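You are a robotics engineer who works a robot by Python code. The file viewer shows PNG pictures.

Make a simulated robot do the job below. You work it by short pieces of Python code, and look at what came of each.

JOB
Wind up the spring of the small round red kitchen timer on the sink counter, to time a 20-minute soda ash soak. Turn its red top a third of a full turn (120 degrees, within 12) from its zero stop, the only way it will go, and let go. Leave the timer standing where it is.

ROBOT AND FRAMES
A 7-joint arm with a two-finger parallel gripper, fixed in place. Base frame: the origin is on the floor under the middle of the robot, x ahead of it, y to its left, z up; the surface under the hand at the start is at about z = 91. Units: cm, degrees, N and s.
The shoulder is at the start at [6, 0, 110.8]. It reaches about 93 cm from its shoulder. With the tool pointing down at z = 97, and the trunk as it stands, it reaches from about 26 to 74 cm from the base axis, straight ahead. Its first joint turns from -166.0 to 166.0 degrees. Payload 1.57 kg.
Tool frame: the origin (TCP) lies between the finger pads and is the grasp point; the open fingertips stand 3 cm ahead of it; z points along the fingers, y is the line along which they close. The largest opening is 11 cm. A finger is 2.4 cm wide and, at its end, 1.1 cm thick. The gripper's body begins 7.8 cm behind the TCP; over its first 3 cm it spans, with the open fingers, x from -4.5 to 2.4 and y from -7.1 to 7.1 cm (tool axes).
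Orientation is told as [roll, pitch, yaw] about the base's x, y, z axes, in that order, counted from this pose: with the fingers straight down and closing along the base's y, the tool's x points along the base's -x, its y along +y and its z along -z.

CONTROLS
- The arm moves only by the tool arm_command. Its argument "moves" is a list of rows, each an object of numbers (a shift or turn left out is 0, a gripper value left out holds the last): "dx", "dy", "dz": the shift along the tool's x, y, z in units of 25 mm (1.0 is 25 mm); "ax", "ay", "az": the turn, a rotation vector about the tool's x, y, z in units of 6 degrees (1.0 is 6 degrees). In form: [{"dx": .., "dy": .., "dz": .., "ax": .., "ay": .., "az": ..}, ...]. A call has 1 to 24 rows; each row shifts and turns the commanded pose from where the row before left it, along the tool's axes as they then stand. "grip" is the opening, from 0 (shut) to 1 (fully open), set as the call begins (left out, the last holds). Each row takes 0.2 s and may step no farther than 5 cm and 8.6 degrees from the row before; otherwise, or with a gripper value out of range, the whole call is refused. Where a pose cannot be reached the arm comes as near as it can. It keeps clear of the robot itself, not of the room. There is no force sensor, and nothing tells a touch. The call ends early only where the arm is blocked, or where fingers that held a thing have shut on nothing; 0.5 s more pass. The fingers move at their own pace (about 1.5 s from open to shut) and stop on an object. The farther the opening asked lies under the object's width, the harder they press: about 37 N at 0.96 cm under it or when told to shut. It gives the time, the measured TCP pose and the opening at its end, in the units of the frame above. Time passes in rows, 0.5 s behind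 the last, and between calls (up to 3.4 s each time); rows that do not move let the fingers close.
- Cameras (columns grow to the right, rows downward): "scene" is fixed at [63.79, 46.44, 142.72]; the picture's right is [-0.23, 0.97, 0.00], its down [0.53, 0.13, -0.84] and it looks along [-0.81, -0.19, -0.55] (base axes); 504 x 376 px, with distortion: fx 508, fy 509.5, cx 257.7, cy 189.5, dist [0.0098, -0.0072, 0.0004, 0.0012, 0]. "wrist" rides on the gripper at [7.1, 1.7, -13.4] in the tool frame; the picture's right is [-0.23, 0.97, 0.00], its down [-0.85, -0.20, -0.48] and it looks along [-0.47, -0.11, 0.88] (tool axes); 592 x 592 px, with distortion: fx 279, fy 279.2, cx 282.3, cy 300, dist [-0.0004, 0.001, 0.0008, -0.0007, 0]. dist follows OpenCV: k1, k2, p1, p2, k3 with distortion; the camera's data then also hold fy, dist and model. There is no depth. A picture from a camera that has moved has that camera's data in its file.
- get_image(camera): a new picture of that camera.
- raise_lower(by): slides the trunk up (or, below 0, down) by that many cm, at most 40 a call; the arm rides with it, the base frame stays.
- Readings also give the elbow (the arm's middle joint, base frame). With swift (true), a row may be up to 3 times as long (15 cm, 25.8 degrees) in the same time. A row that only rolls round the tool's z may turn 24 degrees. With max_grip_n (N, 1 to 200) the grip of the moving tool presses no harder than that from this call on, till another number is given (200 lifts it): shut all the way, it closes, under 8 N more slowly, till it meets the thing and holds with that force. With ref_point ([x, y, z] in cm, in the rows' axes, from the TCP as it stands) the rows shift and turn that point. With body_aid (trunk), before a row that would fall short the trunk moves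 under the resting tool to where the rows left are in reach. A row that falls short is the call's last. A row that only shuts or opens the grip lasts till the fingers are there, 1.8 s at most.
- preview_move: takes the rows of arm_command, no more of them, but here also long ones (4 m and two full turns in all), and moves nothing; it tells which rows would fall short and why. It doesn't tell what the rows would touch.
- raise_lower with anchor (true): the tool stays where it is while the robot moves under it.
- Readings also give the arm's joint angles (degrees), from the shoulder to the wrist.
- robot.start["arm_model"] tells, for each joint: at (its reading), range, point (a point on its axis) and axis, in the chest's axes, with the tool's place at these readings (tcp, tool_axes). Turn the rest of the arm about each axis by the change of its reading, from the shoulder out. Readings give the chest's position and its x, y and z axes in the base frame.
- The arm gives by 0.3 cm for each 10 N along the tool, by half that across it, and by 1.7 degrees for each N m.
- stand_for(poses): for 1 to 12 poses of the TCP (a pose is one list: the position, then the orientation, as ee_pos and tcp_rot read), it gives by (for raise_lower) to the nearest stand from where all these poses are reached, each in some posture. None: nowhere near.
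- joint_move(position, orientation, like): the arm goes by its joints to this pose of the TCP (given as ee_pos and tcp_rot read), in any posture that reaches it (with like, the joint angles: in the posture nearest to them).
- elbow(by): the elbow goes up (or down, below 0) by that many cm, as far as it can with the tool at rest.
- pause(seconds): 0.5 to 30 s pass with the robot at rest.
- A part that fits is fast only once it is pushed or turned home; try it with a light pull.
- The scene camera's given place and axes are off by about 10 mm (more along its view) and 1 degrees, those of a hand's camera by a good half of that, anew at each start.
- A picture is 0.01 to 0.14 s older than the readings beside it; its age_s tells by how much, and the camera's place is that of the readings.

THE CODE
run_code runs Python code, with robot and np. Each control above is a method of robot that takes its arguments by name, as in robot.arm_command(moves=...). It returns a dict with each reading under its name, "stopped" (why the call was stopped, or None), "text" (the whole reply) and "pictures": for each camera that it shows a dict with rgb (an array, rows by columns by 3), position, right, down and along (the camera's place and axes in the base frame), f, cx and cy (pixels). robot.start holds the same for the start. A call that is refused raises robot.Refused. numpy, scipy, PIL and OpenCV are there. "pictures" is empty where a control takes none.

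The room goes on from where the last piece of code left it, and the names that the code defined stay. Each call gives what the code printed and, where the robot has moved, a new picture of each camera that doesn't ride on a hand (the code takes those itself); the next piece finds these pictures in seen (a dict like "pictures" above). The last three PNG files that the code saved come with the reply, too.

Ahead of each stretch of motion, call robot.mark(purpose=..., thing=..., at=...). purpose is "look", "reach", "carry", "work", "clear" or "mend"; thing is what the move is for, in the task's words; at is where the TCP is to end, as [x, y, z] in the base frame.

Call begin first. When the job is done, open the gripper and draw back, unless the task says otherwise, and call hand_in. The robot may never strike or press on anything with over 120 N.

Request:
begin()

```text
The code runs in /workdir/runs/start0.
clock: 0.0
ee_pos: [-8.17, 47.48, 119.38]
tcp_rot: [0.0, -0.1, 0.1]
grip_width: 10.99
joint angles: [-106.4, 13.4, 7.3, 68.2, -1.1, 91.1, 107.5]
elbow: [2.46, 12.18, 139.12]
trunk travel left (down, up): [-51.5, 7.5]
chest position: [-0.06, 0.03, 110.77]
chest axes: [[1.0, -0.0002, 0.0001], [0.0002, 1.0, -0.0002], [-0.0001, 0.0002, 1.0]]
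at 0 s; pictures: scene
```

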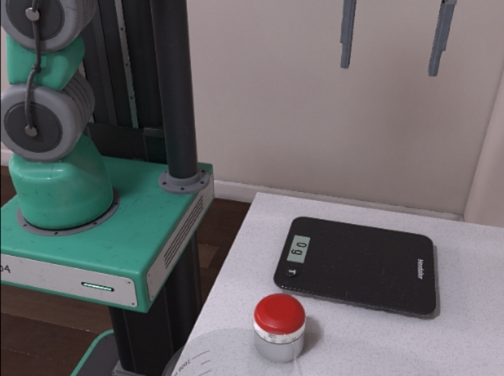

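```python
from PIL import Image
import cv2
print({k:v for k,v in robot.start.items() if k!='pictures'})
s=robot.get_image(camera='scene'); w=robot.get_image(camera='wrist')
S=s['pictures']['scene']; W=w['pictures']['wrist']
for P in (S,W): print({k:v for k,v in P.items() if k!='rgb'})
Image.fromarray(S['rgb']).resize((1512,1128),Image.LANCZOS).save('s.png')
Image.fromarray(W['rgb']).resize((1184,1184),Image.LANCZOS).save('w.png')
Image.fromarray(S['rgb'][270:376,220:340]).resize((1080,954),Image.BICUBIC).save('sz.png')
```

```text
{'stopped': None, 'text': 'clock: 0.0\nee_pos: [-8.17, 47.48, 119.38]\ntcp_rot: [0.0, -0.1, 0.1]\ngrip_width: 10.99\njoint angles: [-106.4, 13.4, 7.3, 68.2, -1.1, 91.1, 107.5]\nelbow: [2.46, 12.18, 139.12]\ntrunk travel left (down, up): [-51.5, 7.5]\nchest position: [-0.06, 0.03, 110.77]\nchest axes: [[1.0, -0.0002, 0.0001], [0.0002, 1.0, -0.0002], [-0.0001, 0.0002, 1.0]]', 'clock': 0.0, 'ee_pos': [-8.17, 47.48, 119.38], 'tcp_rot': [0.0, -0.1, 0.1], 'grip_width': 10.99, 'joint angles': [-106.4, 13.4, 7.3, 68.2, -1.1, 91.1, 107.5], 'elbow': [2.46, 12.18, 139.12], 'trunk travel left (down, up)': [-51.5, 7.5], 'chest position': [-0.06, 0.03, 110.77], 'chest axes': [[1.0, -0.0002, 0.0001], [0.0002, 1.0, -0.0002], [-0.0001, 0.0002, 1.0]], 'arm_model': {'at': [-106.37, 13.37, 7.32, 68.18, -1.15, 91.13, 107.53], 'range': [[-164.0, 164.0], [-84.0, 118.0], [-26.0, 95.0], [2.0, 147.0], [-84.0, 84.0], [-115.0, 115.0], [-172.0, 172.0]], 'point': [[6.01, -0.02, -16.4], [6.01, -0.02, 0.01], [4.99, 3.45, 15.22], [2.45, 12.08, 28.55], [-5.78, 40.11, 32.84], [-8.11, 47.47, 33.0], [-8.1, 47.48, 26.0]], 'axis': [[-0.0001, 0.0002, -1.0], [-0.9595, -0.2818, 0.0], [-0.9595, -0.2818, 0.0], [-0.9595, -0.2818, 0.0], [-0.0056, 0.0192, -0.9998], [-0.9536, -0.301, -0.0004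], [0.0003, 0.0004, -1.0]], 'slides': [False, False, False, False, False, False, False], 'tcp': [-8.1, 47.48, 8.7], 'tool_axes': [[-1.0, 0.0002, -0.0003], [0.0002, 1.0, 0.0004], [0.0003, 0.0004, -1.0]]}}
{'position': array([ 63.79,  46.44, 142.72]), 'right': array([-0.2304,  0.9731,  0.    ]), 'down': array([ 0.5349,  0.1267, -0.8354]), 'along': array([-0.8129, -0.1925, -0.5496]), 'f': 508.0, 'cx': 257.7, 'cy': 189.5, 'fy': 509.5, 'dist': array([ 0.0098, -0.0072,  0.0004,  0.0012,  0.    ]), 'model': 'radial', 'age_s': 0.051}
{'position': array([-15.23,  49.06, 132.85]), 'right': array([0.2274, 0.9738, 0.0023]), 'down': array([ 0.8547, -0.2007,  0.4788]), 'along': array([ 0.4668, -0.1069, -0.8779]), 'f': 279.0, 'cx': 282.3, 'cy': 300.0, 'fy': 279.2, 'dist': array([-0.0004,  0.001 ,  0.0008, -0.0007,  0.    ]), 'model': 'radial', 'age_s': 0.036}
at 0 s; pictures: s.png, w.png, sz.png
```

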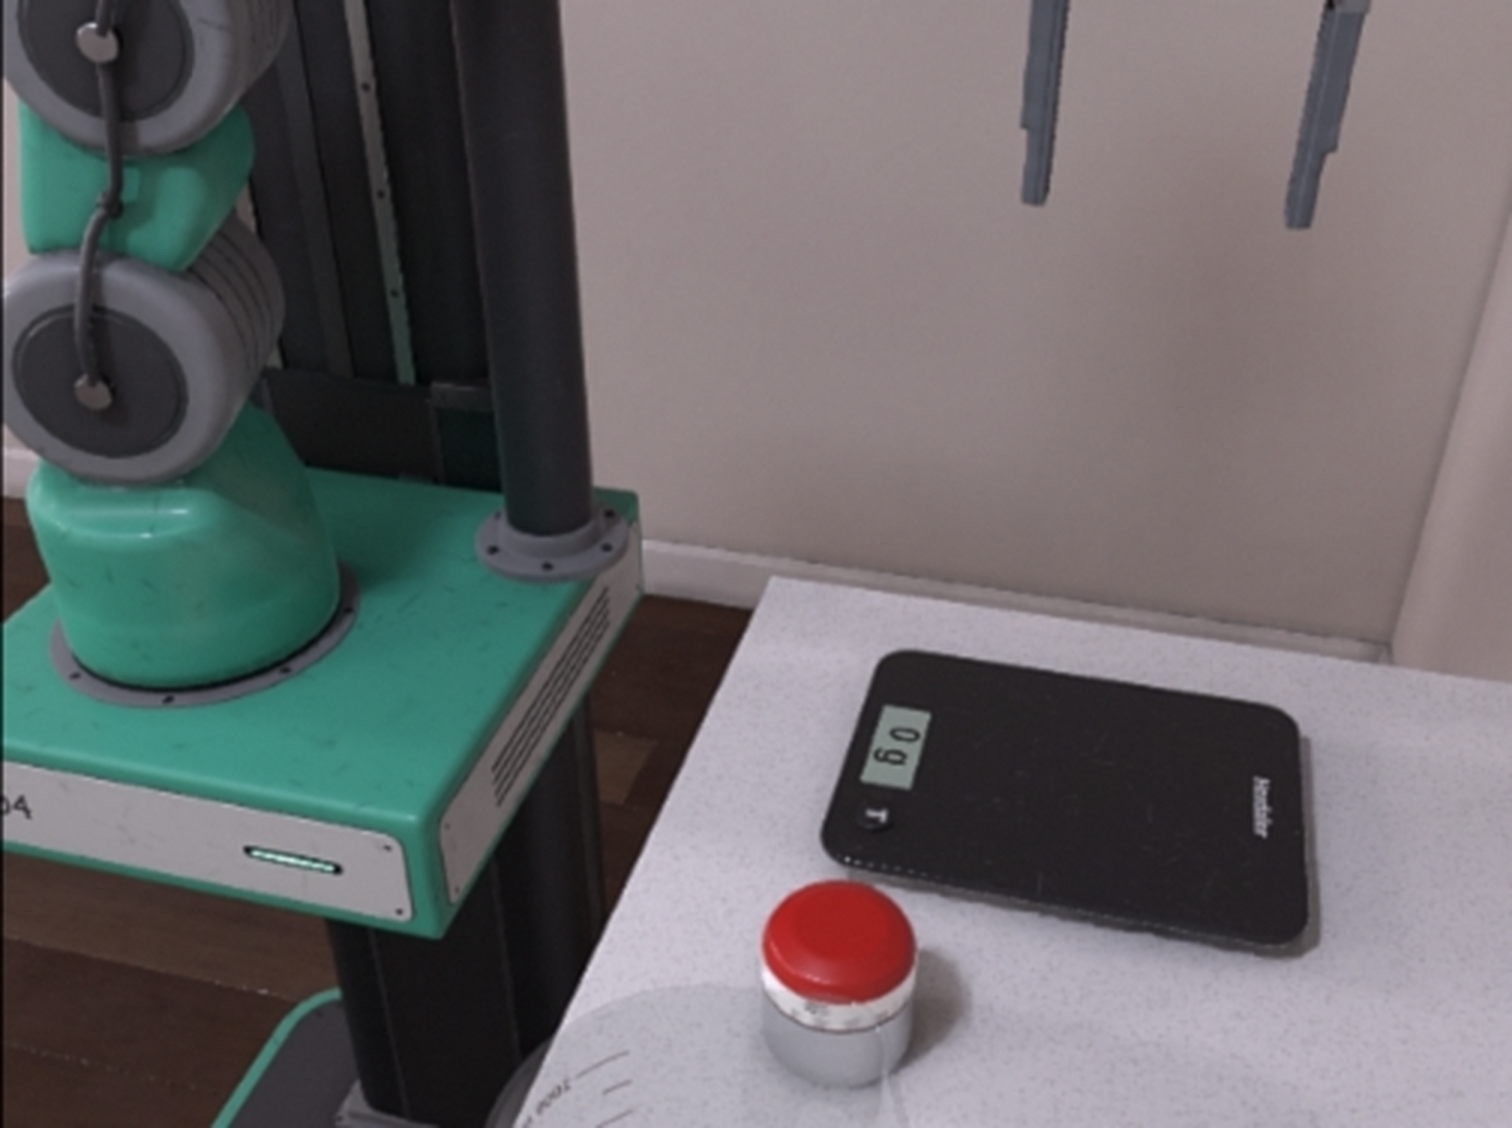

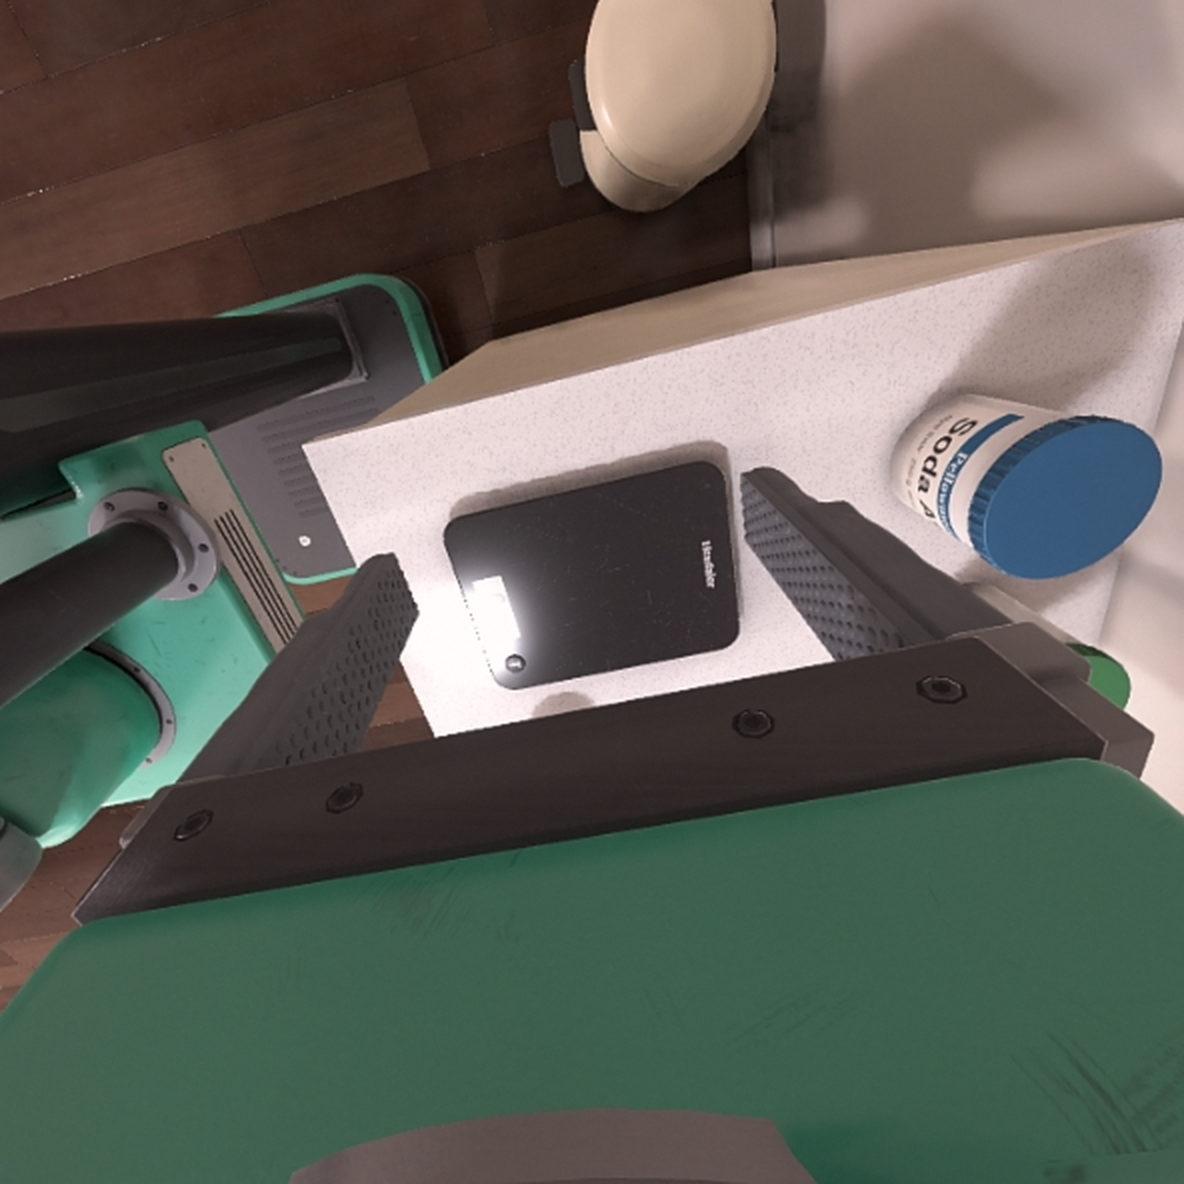

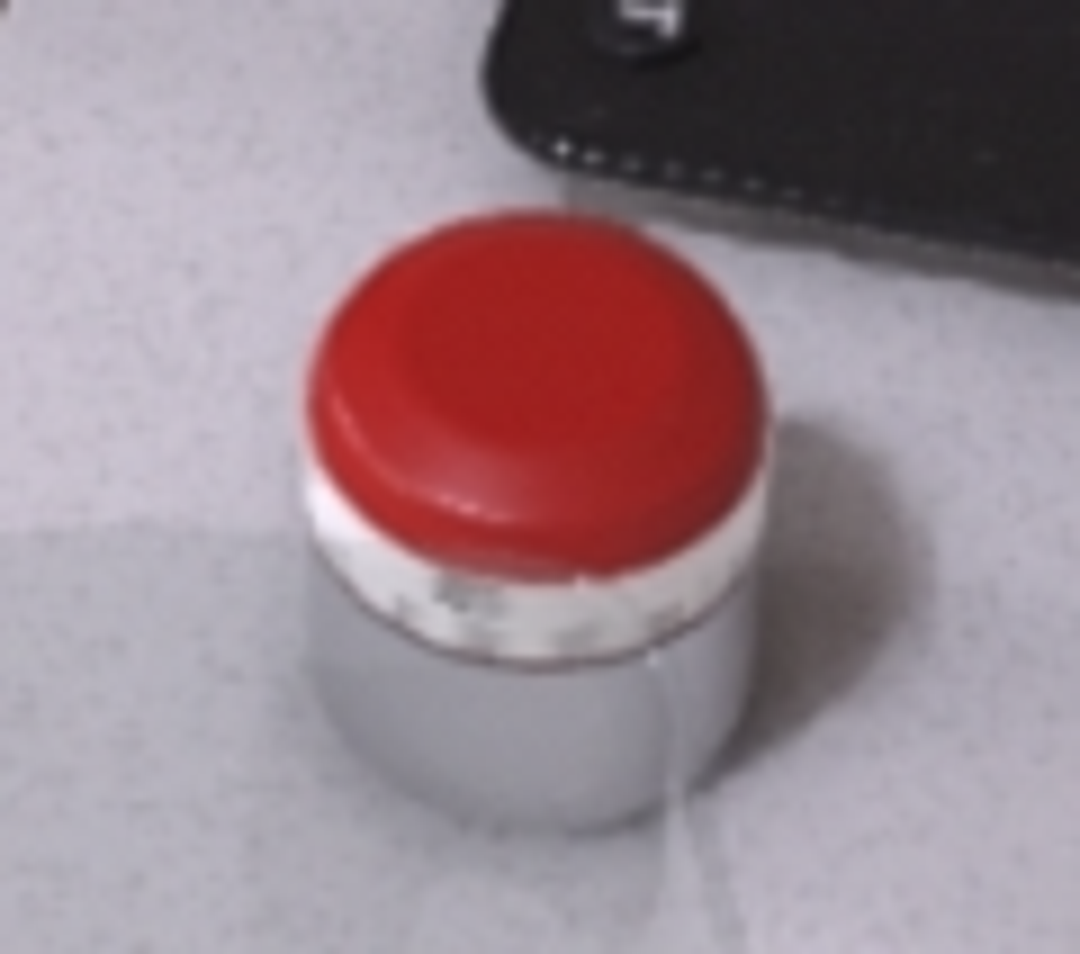

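```python
def ray(P,u,v):
    K=np.array([[P['f'],0,P['cx']],[0,P.get('fy',P['f']),P['cy']],[0,0,1]])
    x,y=cv2.undistortPoints(np.array([[[u,v]]],float),K,np.array(P['dist'],float))[0,0]
    d=x*np.array(P['right'])+y*np.array(P['down'])+np.array(P['along'])
    return np.array(P['position']),d/np.linalg.norm(d)
def onz(P,u,v,z):
    o,d=ray(P,u,v); return o+d*(z-o[2])/d[2]
def proj(P,X):
    X=np.atleast_2d(X)-P['position']
    c=np.stack([X@P['right'],X@P['down'],X@P['along']],1)
    K=np.array([[P['f'],0,P['cx']],[0,P.get('fy',P['f']),P['cy']],[0,0,1]])
    return cv2.projectPoints(c,np.zeros(3),np.zeros(3),K,np.array(P['dist'],float))[0][:,0]
def tri(*obs):
    A=np.zeros((3,3));b=np.zeros(3);R=[]
    for P,u,v in obs:
        o,d=ray(P,u,v);M=np.eye(3)-np.outer(d,d);A+=M;b+=M@o;R.append((M,o))
    X=np.linalg.solve(A,b);return X,[np.linalg.norm(M@(X-o)) for M,o in R]
np.set_printoptions(precision=2,suppress=True)
f3=lambda a:(a+.5)/3-.5
f2=lambda a:(a+.5)/2-.5
print('corner',tri((S,f3(772),f3(577)),(W,f2(303),f2(445))))
print('T',tri((S,f3(875),f3(816)),(W,f2(515),f2(662))))
print('corner',onz(S,f3(772),f3(577),91),onz(W,f2(303),f2(445),91))
g=lambda u,v:(220+(u+.5)/9-.5,270+(v+.5)/9-.5)
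print('front bottom',onz(S,*g(535,835),91))
for z in (95,96,97,98): print(z,onz(S,*g(540,350),z),onz(S,*g(303,420),z),onz(S,*g(772,440),z))
print(proj(S,[[-8.17,47.48-6,116.38],[-8.17,47.48+6,116.38]]),f3(1035),f3(203),f3(1298),f3(226))
for z in (100,105,110): print('jug',z,onz(S,f3(700),f3(987),z),onz(S,f3(500),f3(1100),z),onz(S,f3(885),f3(1030),z))
```

```text
corner (array([-10.32,  28.69,  92.1 ]), [np.float64(0.07746433810964286), np.float64(0.07746433810962756)])
T (array([10.5 , 38.73, 93.56]), [np.float64(0.029341474509648087), np.float64(0.02934147450963998)])
corner [-11.87  28.39  91.  ] [-10.19  28.06  91.  ]
front bottom [23.95 39.67 91.  ]
95 [19.05 38.67 95.  ] [21.07 35.75 95.  ] [19.93 42.09 95.  ]
96 [19.98 38.83 96.  ] [21.96 35.97 96.  ] [20.85 42.18 96.  ]
97 [20.92 39.   97.  ] [22.86 36.2  97.  ] [21.77 42.27 97.  ]
98 [21.86 39.16 98.  ] [23.75 36.42 98.  ] [22.69 42.36 98.  ]
[[338.58  71.45]
 [424.31  78.37]] 344.6666666666667 67.33333333333333 432.3333333333333 75.0
jug 100 [ 27.76  35.16 100.  ] [ 33.95  29.97 100.  ] [ 28.12  41.97 100.  ]
jug 105 [ 31.98  36.48 105.  ] [ 37.45  31.9  105.  ] [ 32.3   42.49 105.  ]
jug 110 [ 36.2  37.8 110. ] [ 40.94  33.82 110.  ] [ 36.47  43.02 110.  ]
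at 0 s; pictures: none, as the robot has not moved
```

```python
def avg(cam,n=8):
    Ps=[robot.get_image(camera=cam)['pictures'][cam] for _ in range(n)]
    P=dict(Ps[-1]); P['rgb']=np.mean([p['rgb'].astype(float) for p in Ps],0); 
    P['sd']=np.std([p['rgb'].astype(float) for p in Ps],0).mean()
    return P
def crop(P,u0,v0,u1,v1,k,name,lo=0,hi=255):
    a=np.clip((P['rgb'][v0:v1,u0:u1].astype(float)-lo)*255/(hi-lo),0,255).astype(np.uint8)
    Image.fromarray(a).resize(((u1-u0)*k,(v1-v0)*k),Image.LANCZOS).save(name)
S0=avg('scene',6); print(S0['sd'])
crop(S0,245,285,315,370,14,'sz.png')
crop(S0,140,300,330,376,7,'sj.png',100,230)
print(robot.get_image(camera='scene')['text'])
```

```text
0.6790698623135635
taken
at 0 s; pictures: sz.png, sj.png
```

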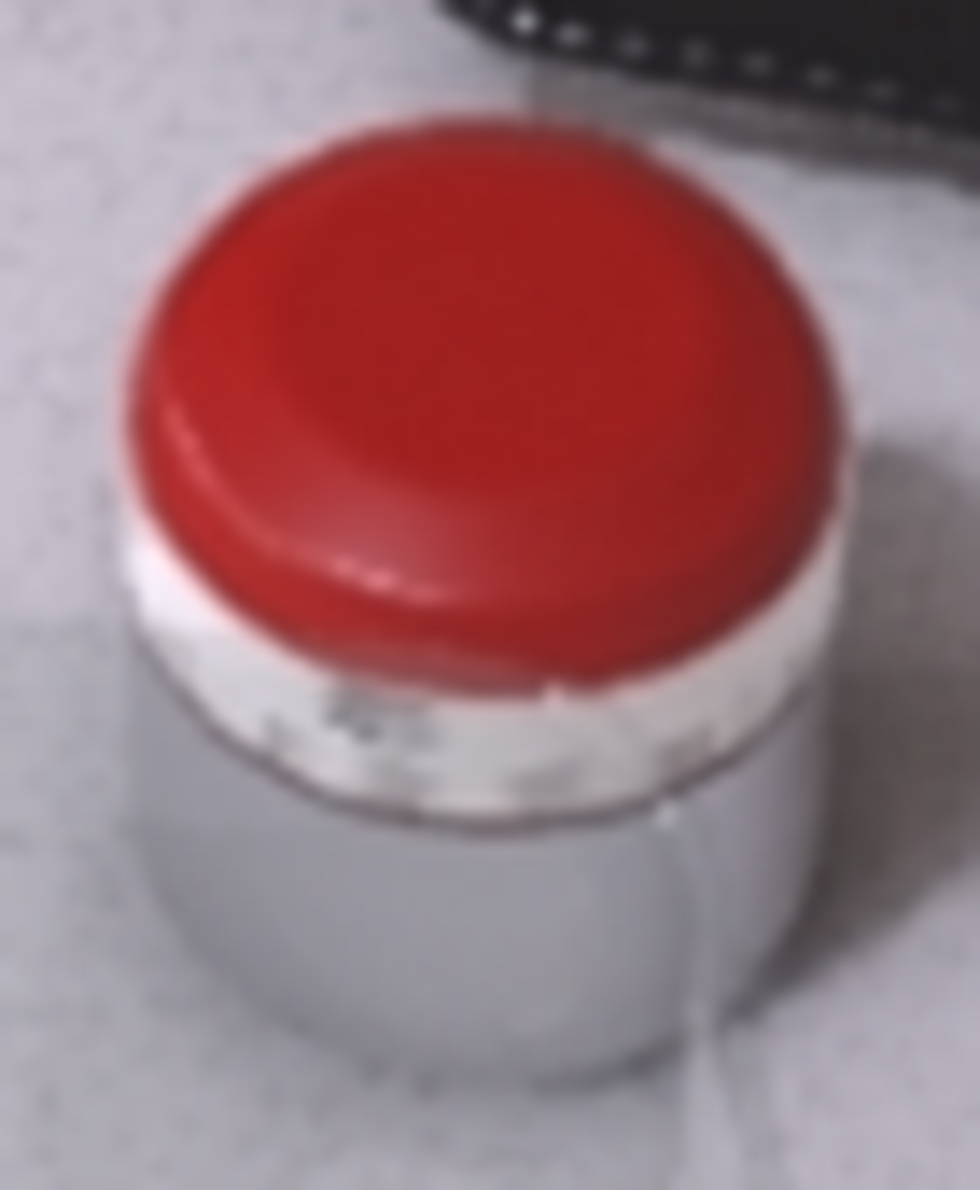

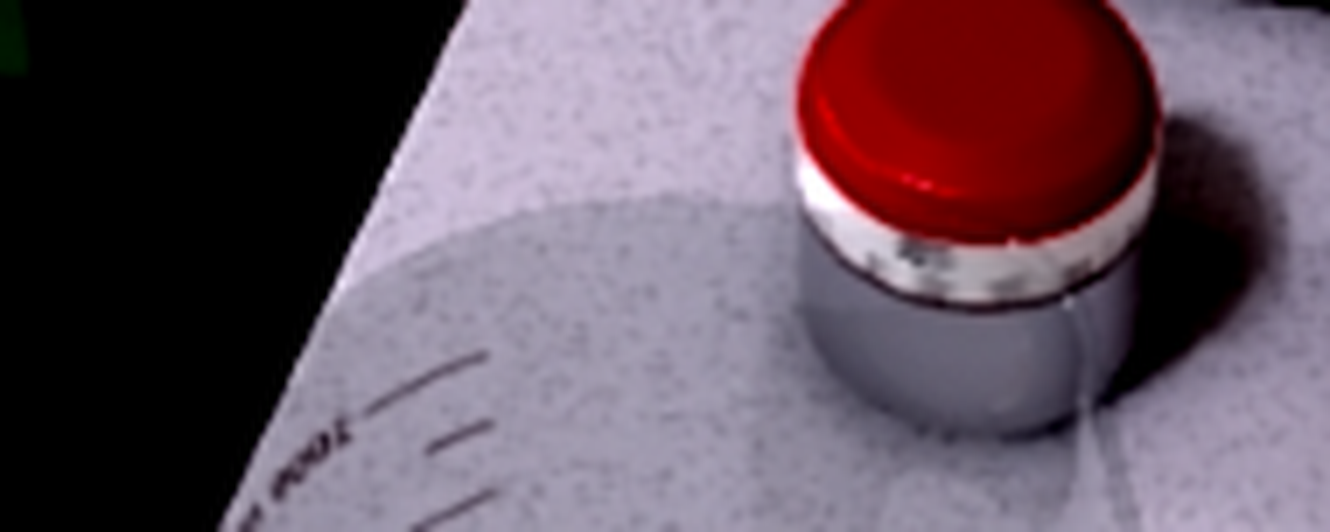

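```python
from scipy.spatial.transform import Rotation as Rot
R0=np.diag([-1.,1,-1])
def RR(rpy): return Rot.from_euler('xyz',rpy,degrees=True).as_matrix()@R0
def rows_from(p0,Ra,poses):
    rows=[];p=np.array(p0,float);R=Ra
    for q,Q in poses:
        d=R.T@(np.array(q)-p)/2.5; a=np.degrees(Rot.from_matrix(R.T@Q).as_rotvec())/6
        rows.append({k:round(float(v),5) for k,v in zip(['dx','dy','dz','ax','ay','az'],[*d,*a])});p=np.array(q,float);R=Q
    return rows
def ease(n):
    v=np.sin(np.pi*(np.arange(n)+.5)/n)**.6; return np.cumsum(v)/v.sum()
def line(p0,r0,p1,r1,n):
    A,B=RR(r0),RR(r1);rv=Rot.from_matrix(A.T@B).as_rotvec();p0=np.array(p0,float);p1=np.array(p1,float)
    return rows_from(p0,A,[(p0+(p1-p0)*t,A@Rot.from_rotvec(rv*t).as_matrix()) for t in ease(n)])
cur=robot.start
p1=[14.5,38.6,101.8]; r1=[0,-22,22]
rows=line(cur['ee_pos'],cur['tcp_rot'],p1,r1,11)
print(robot.preview_move(moves=rows)['text'])
more=line(p1,r1,[22,38.3,99],[0,0,60],1)
print(robot.preview_move(moves=rows+more+[{'az':20}])['text'])
print(robot.preview_move(moves=rows+more+[{'az':-20}])['text'])
```

```text
would fall short: row 7, 8, 9, 10, 11 (row 7: joint 3, 5 at its end (1 is at the shoulder); short by 2.6 cm and 3.0 degrees; another posture of the arm reaches the last pose; with body_aid the robot looks for a place from which the rows are in reach)
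would fall short: row 7, 8, 9, 10, 11, 12, 13 (row 7: joint 3, 5 at its end (1 is at the shoulder); short by 2.6 cm and 3.0 degrees; another posture of the arm reaches the last pose; with body_aid the robot looks for a place from which the rows are in reach)
would fall short: row 7, 8, 9, 10, 11, 12, 13 (row 7: joint 3, 5 at its end (1 is at the shoulder); short by 2.6 cm and 3.0 degrees; another posture of the arm reaches the last pose; with body_aid the robot looks for a place from which the rows are in reach)
at 0 s; pictures: scene
```

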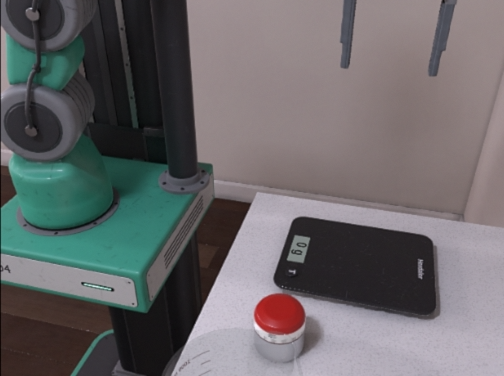

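```python
p1=[13.0,38.6,101.0]; r1=[0,0,20]
rows=line(cur['ee_pos'],cur['tcp_rot'],p1,r1,11)
print(robot.preview_move(moves=rows)['text'])
more=line(p1,r1,[22,38.3,99],[0,0,60],1)
print(robot.preview_move(moves=rows+more+[{'az':20}])['text'])
print(robot.preview_move(moves=rows+more+[{'az':-20}])['text'])
def wristcam(p,r):
    R=RR(r);P=dict(W);Rs=RR(robot.start['tcp_rot'])
    P['position']=np.array(p)+R@Rs.T@(W['position']-robot.start['ee_pos'])
    for k in('right','down','along'):P[k]=R@Rs.T@W[k]
    return P
print(proj(wristcam(p1,r1),[[22,38.3,98],[25,38.3,97.5],[19,38.3,96],[19,38.3,92]]))
```

```text
every row is in reach
every row is in reach
every row is in reach
[[265.58 379.31]
 [262.76 400.85]
 [270.18 333.76]
 [271.74 308.71]]
at 0 s; pictures: scene
```

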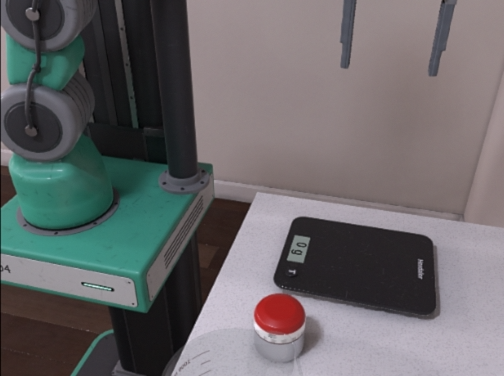

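```python
p1=[14.0,38.6,101.5]; r1=[0,0,22]
robot.mark(purpose='reach',thing='red top of the kitchen timer',at=p1)
r=robot.arm_command(moves=line(cur['ee_pos'],cur['tcp_rot'],p1,r1,11)); print(r['text'])
W1=avg('wrist',6); S1=avg('scene',4)
crop(W1,0,0,592,592,2,'w.png'); crop(W1,210,280,330,375,10,'wz.png')
```

```text
clock: 2.8
ee_pos: [14.05, 38.43, 101.55]
tcp_rot: [0.0, 0.3, 22.0]
grip_width: 10.99
joint angles: [-77.9, -8.8, 23.1, 104.4, -0.6, 61.3, 56.3]
elbow: [7.18, 4.94, 140.59]
joints allow a turn about the tool's z of: [110.0, -220.0]
trunk travel left (down, up): [-51.5, 7.5]
chest position: [-0.06, 0.03, 110.77]
chest axes: [[1.0, 0.0, 0.0], [0.0, 1.0, -0.0002], [0.0, 0.0002, 1.0]]
at 3 s; pictures: scene, w.png, wz.png
```

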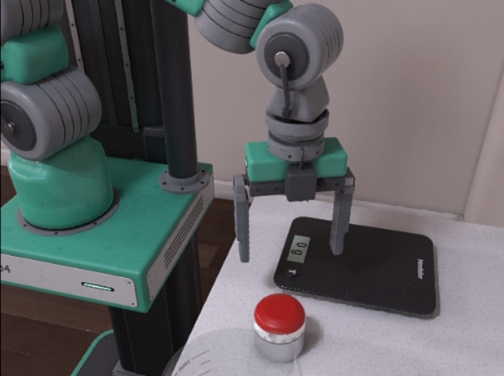

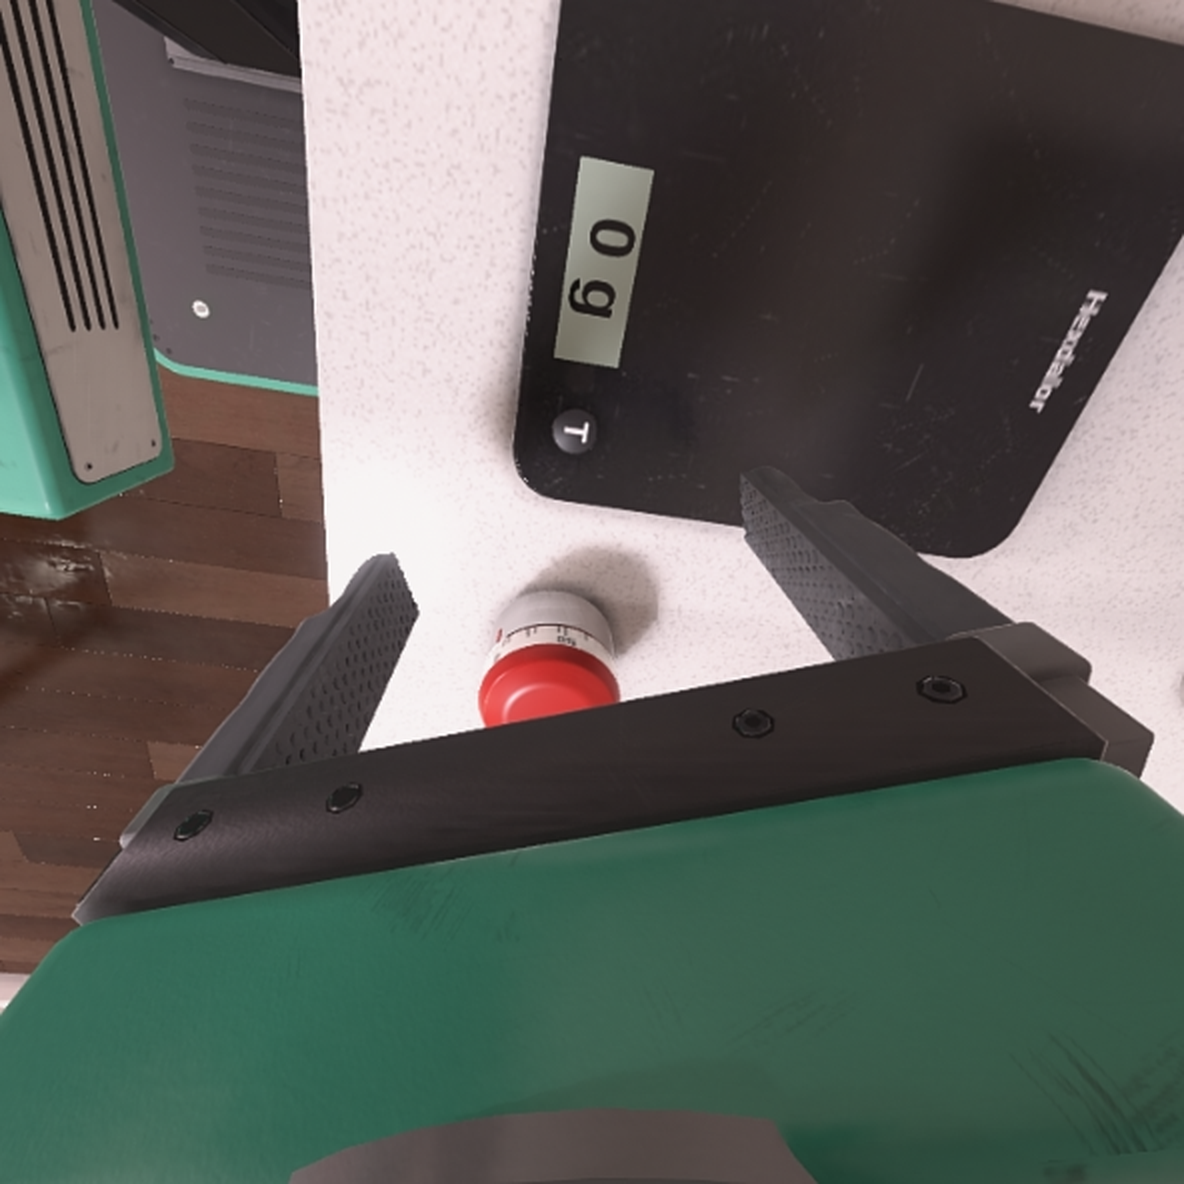

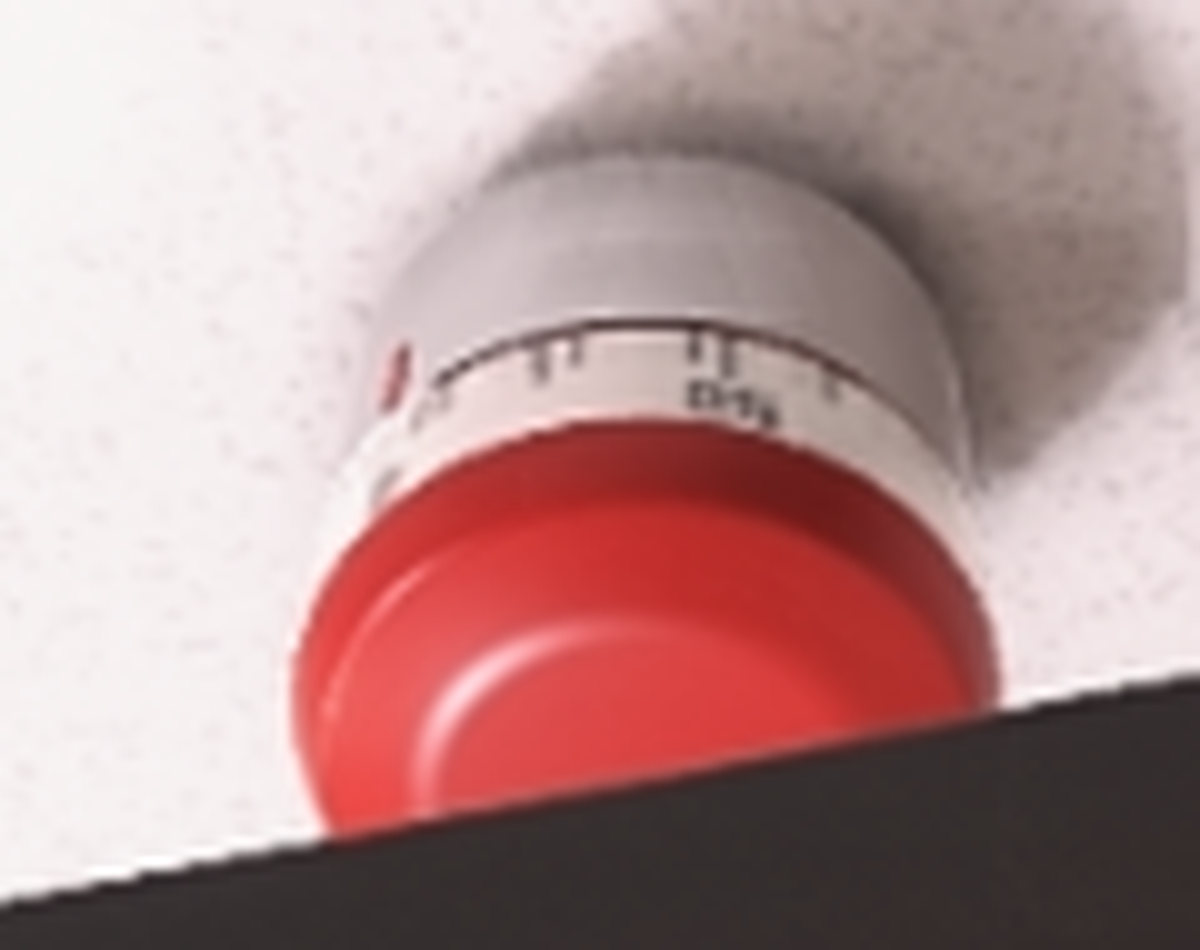

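```python
a=np.clip((W1['rgb'][290:350,230:320]-60)*255/190,0,255).astype(np.uint8)
Image.fromarray(a[::-1,::-1]).resize((1260,1200),Image.LANCZOS).save('wz.png')
crop(W1,150,220,450,340,5,'wf.png',20,200)
crop(S1,225,160,365,290,9,'sf.png')
def fing(p,r,w=11):
    R=RR(r);return np.array([np.array(p)+R@[x,s*y,3] for s in(-1,1) for y in(w/2,w/2+1.1) for x in(1.2,-1.2)])
F=fing(r['ee_pos'],r['tcp_rot'])
print((proj(W1,F)-[150,220]+.5)*5); print((proj(S1,F)-[225,160]+.5)*9)
```

```text
[[ 226.27  295.67]
 [ 292.6   453.91]
 [ 145.36  313.65]
 [ 216.05  469.85]
 [1097.38  102.59]
 [1113.05  283.41]
 [1191.2    81.84]
 [1201.01  265.17]]
[[ 164.59  894.97]
 [ 186.15 1007.53]
 [  89.46  902.56]
 [ 108.76 1015.59]
 [ 899.57  820.95]
 [ 942.79  928.99]
 [ 971.49  813.73]
 [1016.79  921.33]]
at 3 s; pictures: wz.png, wf.png, sf.png
```

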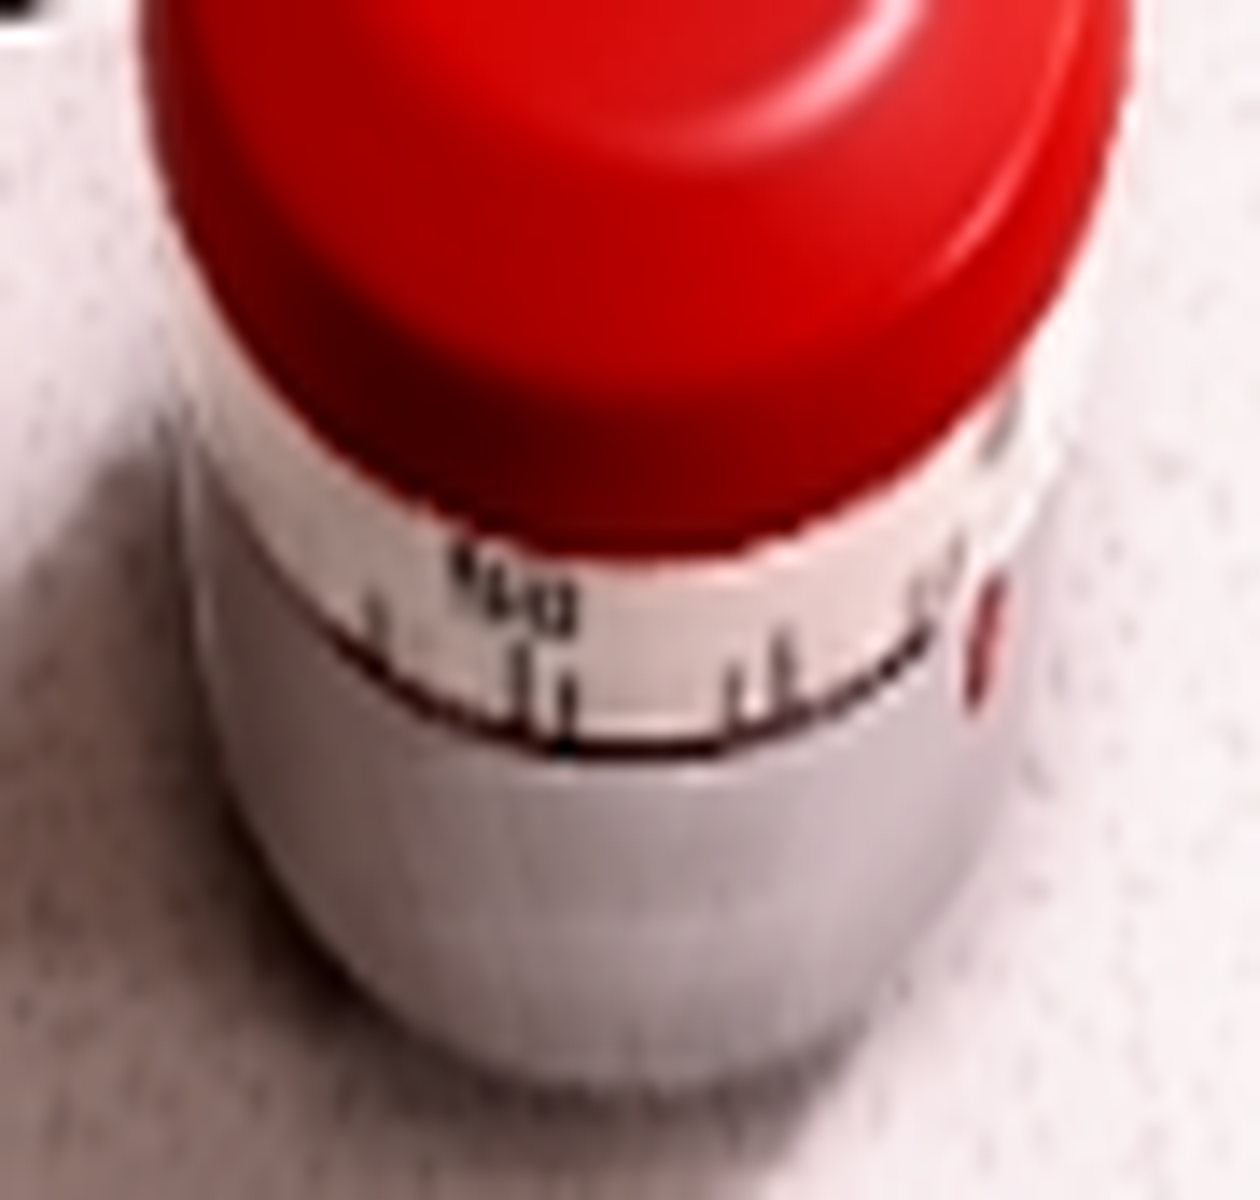

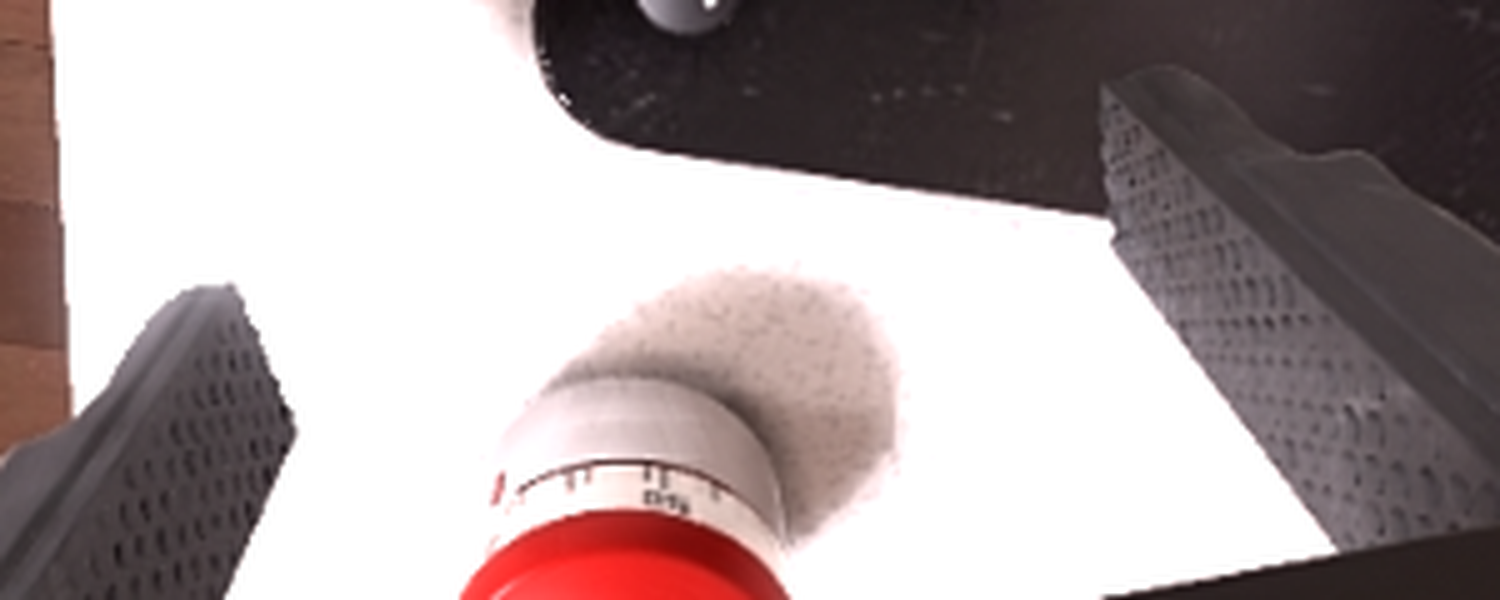

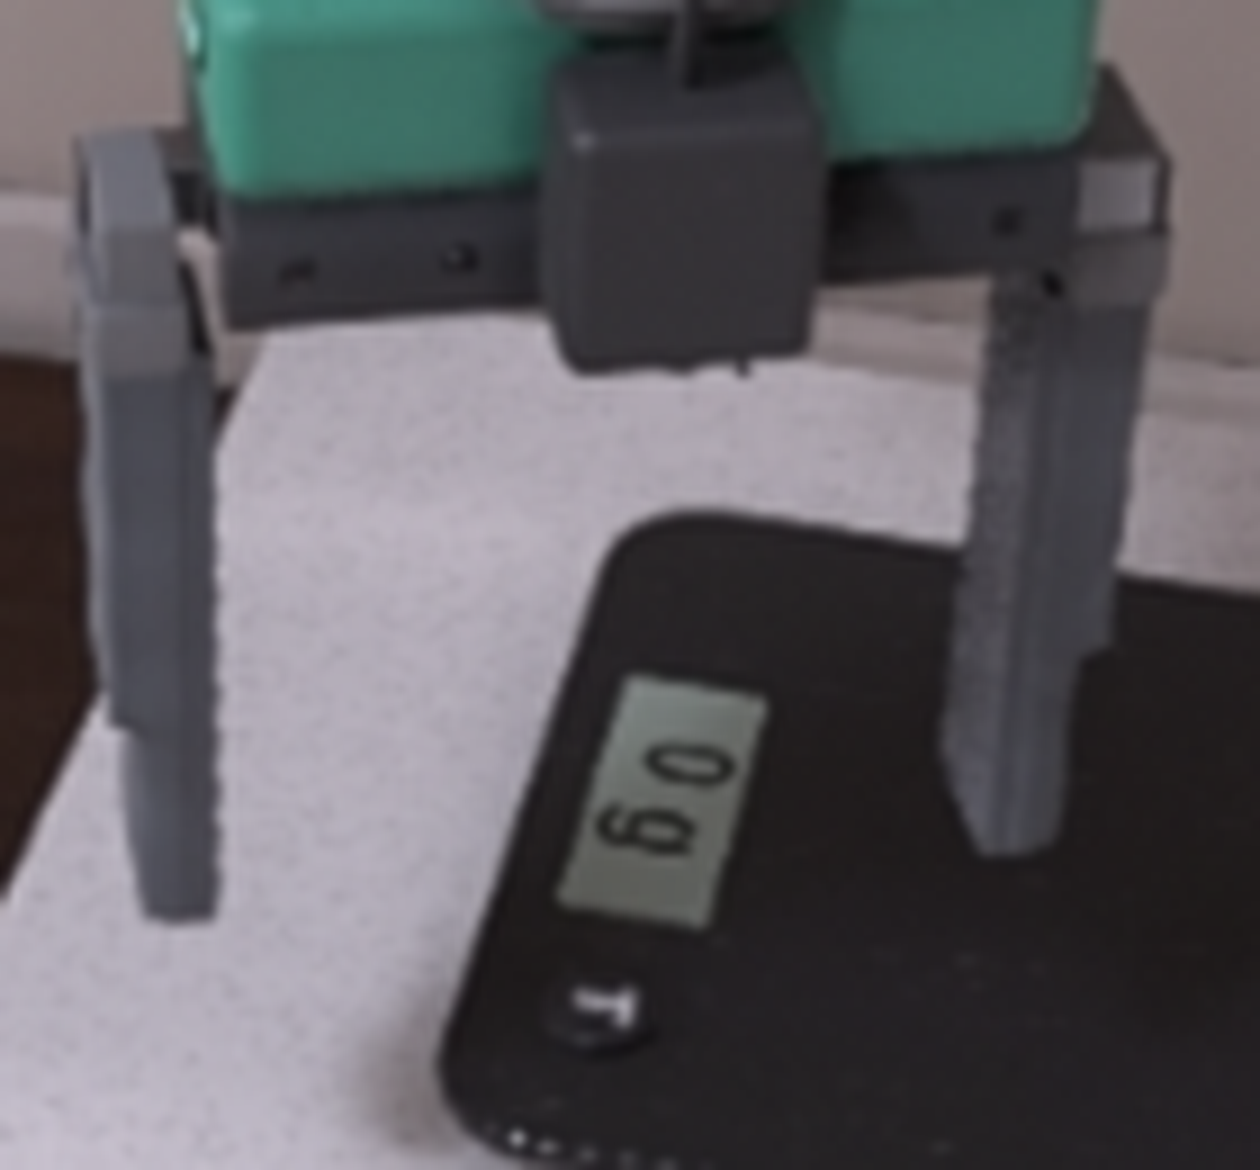

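```python
from scipy.optimize import least_squares
def cc(u0,v0,k): return lambda u,v:np.array([u0+u/k-.5,v0+v/k-.5])
cw2,cs3,cwf,csf,cwz,csz=cc(0,0,2),cc(0,0,3),cc(150,220,5),cc(225,160,9),cc(210,280,10),cc(245,285,14)
def adj(P,e):
    B=np.stack([P['right'],P['down'],P['along']],1);Q=dict(P)
    Q['position']=P['position']+B@e[:3];B=B@Rot.from_rotvec(np.radians(e[3:])).as_matrix()
    Q['right'],Q['down'],Q['along']=B.T;return Q
r1m=r
pts=[[('S',csf(627,674)),('W1',cw2(581,156))],[('S',csf(768,697)),('W1',cw2(654,170))],[('S',csf(710,928)),('W1',cw2(618,367))],[('S',csf(556,905)),('W1',cw2(554,357))],
[('S',csf(606,1003)),('W1',cw2(576,432)),('W0',cw2(515,662))],[('S',cs3(772,577)),('W0',cw2(303,445))],
[('S',cs3(1262,777)),('W1',cw2(1097,293)),('W0',cw2(706,541))],[('S',cs3(1259,836)),('W1',cw2(1036,410)),('W0',cw2(710,587))]]
circ={0:[('W1',cwz(*p)) for p in[(490,190),(560,160),(640,151),(720,158),(800,182),(870,230)]]+[('S',csz(*p)) for p in[(200,935),(300,1025),(420,1075),(540,1087),(640,1070),(760,1005)]],
1:[('W1',cwz(*p)) for p in[(440,380),(500,347),(570,328),(640,322),(720,329),(790,350),(850,382),(900,425)]]+[('S',csz(*p)) for p in[(150,645),(220,730),(320,795),(420,822),(500,826),(600,815),(700,780),(790,710)]],
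2:[('W1',cwz(*p)) for p in[(375,515),(450,463),(540,430),(640,418),(730,425),(820,455),(900,505),(950,560)]]+[('S',csz(*p)) for p in[(150,510),(220,600),(320,665),(440,698),(520,700),(620,688),(720,640),(800,560)]]}
fo=[('W1',r1m,1,-1,cwf(234,285)),('W1',r1m,-1,-1,cwf(297,428)),('W1',r1m,1,1,cwf(1101,85)),('W1',r1m,-1,1,cwf(1114,245)),
('S',r1m,-1,-1,csf(216,920)),('S',r1m,-1,1,csf(982,855)),('S',r1m,1,1,csf(942,755)),('S',robot.start,-1,-1,cs3(1047,204)),('S',robot.start,-1,1,cs3(1286,227))]
raw={'S':S,'W0':W,'W1':W1}
def cams(x): return {k:adj(P,x[:6] if k=='S' else x[6:12]) for k,P in raw.items()}
def res(x):
    C=cams(x);o=[*(x[:6]/[.8,.8,1.5,.8,.8,.8]),*(x[6:12]/.5),(x[12]-1.15)/.1,(x[13]-3)/.1]
    for c,rr,sx,sy,uv in fo: o+=list((proj(C[c],np.array(rr['ee_pos'])+RR(rr['tcp_rot'])@[sx*x[12],sy*5.5,x[13]])[0]-uv)/1.0)
    for i,ob in circ.items():
        for c,uv in ob:
            X=onz(C[c],*uv,x[16+i]);o.append((np.linalg.norm(X[:2]-x[14:16])-(x[19] if i==0 else x[20]))/.07)
    for i,ob in enumerate(pts):
        for c,uv in ob:o+=list((proj(C[c],x[21+3*i:24+3*i])[0]-uv)/.7)
    return np.array(o)
x0=np.r_[np.zeros(12),1.15,3,22,38.3,91,95,96,3,3.1,np.concatenate([tri(*[(raw[c],*uv) for c,uv in ob])[0] for ob in pts])]
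sol=least_squares(res,x0);x=sol.x;sd=np.sqrt(np.diag(np.linalg.inv(sol.jac.T@sol.jac)))
print(x[:6],x[6:12],x[12:21],sd[12:21],2*sol.cost,len(sol.fun)-len(x));print(x[21:].reshape(-1,3));print(sol.fun)
C=cams(x)
def oncyl(P,uv,c,rad):
    o,d=ray(P,*uv);q=o[:2]-c;a=d[:2]@d[:2];b=q@d[:2];t=(-b-np.sqrt(max(0,b*b-a*(q@q-rad*rad))))/a;X=o+t*d
    return np.degrees(np.arctan2(X[1]-c[1],X[0]-c[0]))%360,X[2]
for n,p in dict(pointer=(397,380),zero=(382,485),fifty=(728,355),ff=(541,365),shoulder=(640,497)).items(): print(n,oncyl(C['W1'],cwz(*p),x[14:16],x[20]))
print(oncyl(C['S'],csz(380,718),x[14:16],x[20]))
for z in (97.5,98,98.5,99):print(z,onz(C['S'],*csz(490,320),z))
```

```text
[ 0.19  0.71 -0.33 -0.34 -0.75 -0.47] [-0.11  0.18 -0.18 -0.42  0.15  0.27] [ 1.09  3.   22.52 38.88 91.02 94.48 96.03  2.98  3.09] [0.03 0.1  0.06 0.05 0.22 0.16 0.16 0.09 0.06] 44.817101002135594 69
[[ 3.18 37.16 92.85]
 [ 3.16 39.53 92.81]
 [ 9.09 39.55 92.72]
 [ 9.11 37.13 92.7 ]
 [11.57 38.36 93.01]
 [-9.85 27.78 90.75]
 [ 4.12 55.89 92.61]
 [ 8.15 55.82 92.71]]
[ 0.23  0.88 -0.22 -0.42 -0.94 -0.59 -0.23  0.37 -0.36 -0.85  0.3   0.54
 -0.57  0.02  0.76 -0.72  0.2  -0.66 -0.59  0.29 -0.34  1.06  1.25  0.05
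 -0.15 -0.41  0.07 -0.08 -0.86 -0.2  -0.81 -1.12 -0.1   0.02 -0.5  -0.55
 -0.06 -0.04 -1.43 -1.58 -0.7   0.49  1.55  2.9  -0.22  0.19  0.13  0.03
  0.02 -0.17 -0.45 -0.93  1.05  0.54  0.65  0.15 -0.37 -0.41 -0.12  0.08
  0.    0.18  0.3   0.39  0.65  0.47  0.32 -0.02  0.43  0.1   0.18  0.01
 -0.38 -0.11 -0.97 -1.69  0.62  0.01 -0.25  0.   -0.02  0.    0.01 -0.
 -0.22  0.01  0.11 -0.    0.69  0.04 -0.35  0.01  0.13  0.37 -0.02 -0.5
  0.17  1.01 -0.12 -0.08  0.1  -0.04 -0.57  1.47  0.68 -0.2  -0.82  0.54
  0.81 -0.62 -0.4   0.08 -0.14 -0.16]
pointer (np.float64(234.9106444461938), np.float64(93.8941143470713))
zero (np.float64(233.65833611163652), np.float64(95.61615287776763))
fifty (np.float64(175.06233382417958), np.float64(94.88052711450796))
ff (np.float64(204.7975406060894), np.float64(94.97742943522783))
shoulder (np.float64(188.10463902187675), np.float64(97.10885608676294))
(np.float64(354.6661252952255), np.float64(95.63357393962434))
97.5 [22.82 38.88 97.5 ]
98 [23.28 38.97 98.  ]
98.5 [23.74 39.06 98.5 ]
99 [24.21 39.14 99.  ]
at 3 s; pictures: none, as the robot has not moved
```

```python
cT=x[14:16].copy()
rim=[(490,1120),(510,1080),(550,1040),(600,1005),(650,990),(700,985),(760,988),(830,998),(878,1028)]
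for z in(100,103,106,109):
    X=np.array([onz(C['S'],*cs3(*p),z) for p in rim]);print(z,np.linalg.norm(X[:,:2]-cT,axis=1))
p2=[cT[0],cT[1],101.5];r2=[0,0,115]
rows=line(p1,r1,p2,r2,19)
print(max(abs(q['az']) for q in rows)*6)
print(robot.preview_move(moves=rows+[{'dz':1.4},{'az':20.5}])['text'])
```

```text
100 [16.3  14.95 13.04 10.88  9.12  7.67  6.51  6.17  7.5 ]
103 [17.47 16.12 14.29 12.27 10.76  9.64  8.87  8.76  9.95]
106 [18.85 17.54 15.84 14.   12.73 11.86 11.34 11.34 12.43]
109 [20.4  19.17 17.61 15.97 14.91 14.23 13.86 13.92 14.91]
6.66846
every row is in reach
at 3 s; pictures: scene
```

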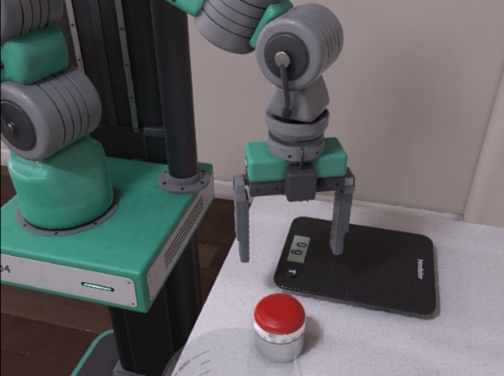

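```python
p2=[cT[0],cT[1],101.3]
robot.mark(purpose='reach',thing='red top of the kitchen timer',at=[float(cT[0]),float(cT[1]),98.3])
r=robot.arm_command(moves=line(r['ee_pos'],[0,0.15,22],p2,r2,16),grip=8.5/11); print(r['text']); r2m=r
W2=avg('wrist',6); S2=avg('scene',4)
crop(W2,0,0,592,592,2,'w.png'); crop(W2,220,210,350,330,10,'wz.png'); crop(S2,215,220,355,376,8,'sf.png')
```

```text
clock: 6.3
ee_pos: [22.49, 39.12, 101.31]
tcp_rot: [0.0, -0.2, 115.1]
grip_width: 8.49
joint angles: [-67.0, -3.1, 22.8, 98.4, -0.2, 61.8, -47.9]
elbow: [9.19, 7.41, 139.6]
joints allow a turn about the tool's z of: [220.0, -120.0]
trunk travel left (down, up): [-51.5, 7.5]
chest position: [-0.06, 0.02, 110.77]
chest axes: [[1.0, 0.0, 0.0001], [0.0, 1.0, -0.0001], [-0.0001, 0.0001, 1.0]]
at 6 s; pictures: scene, w.png, wz.png, sf.png
```

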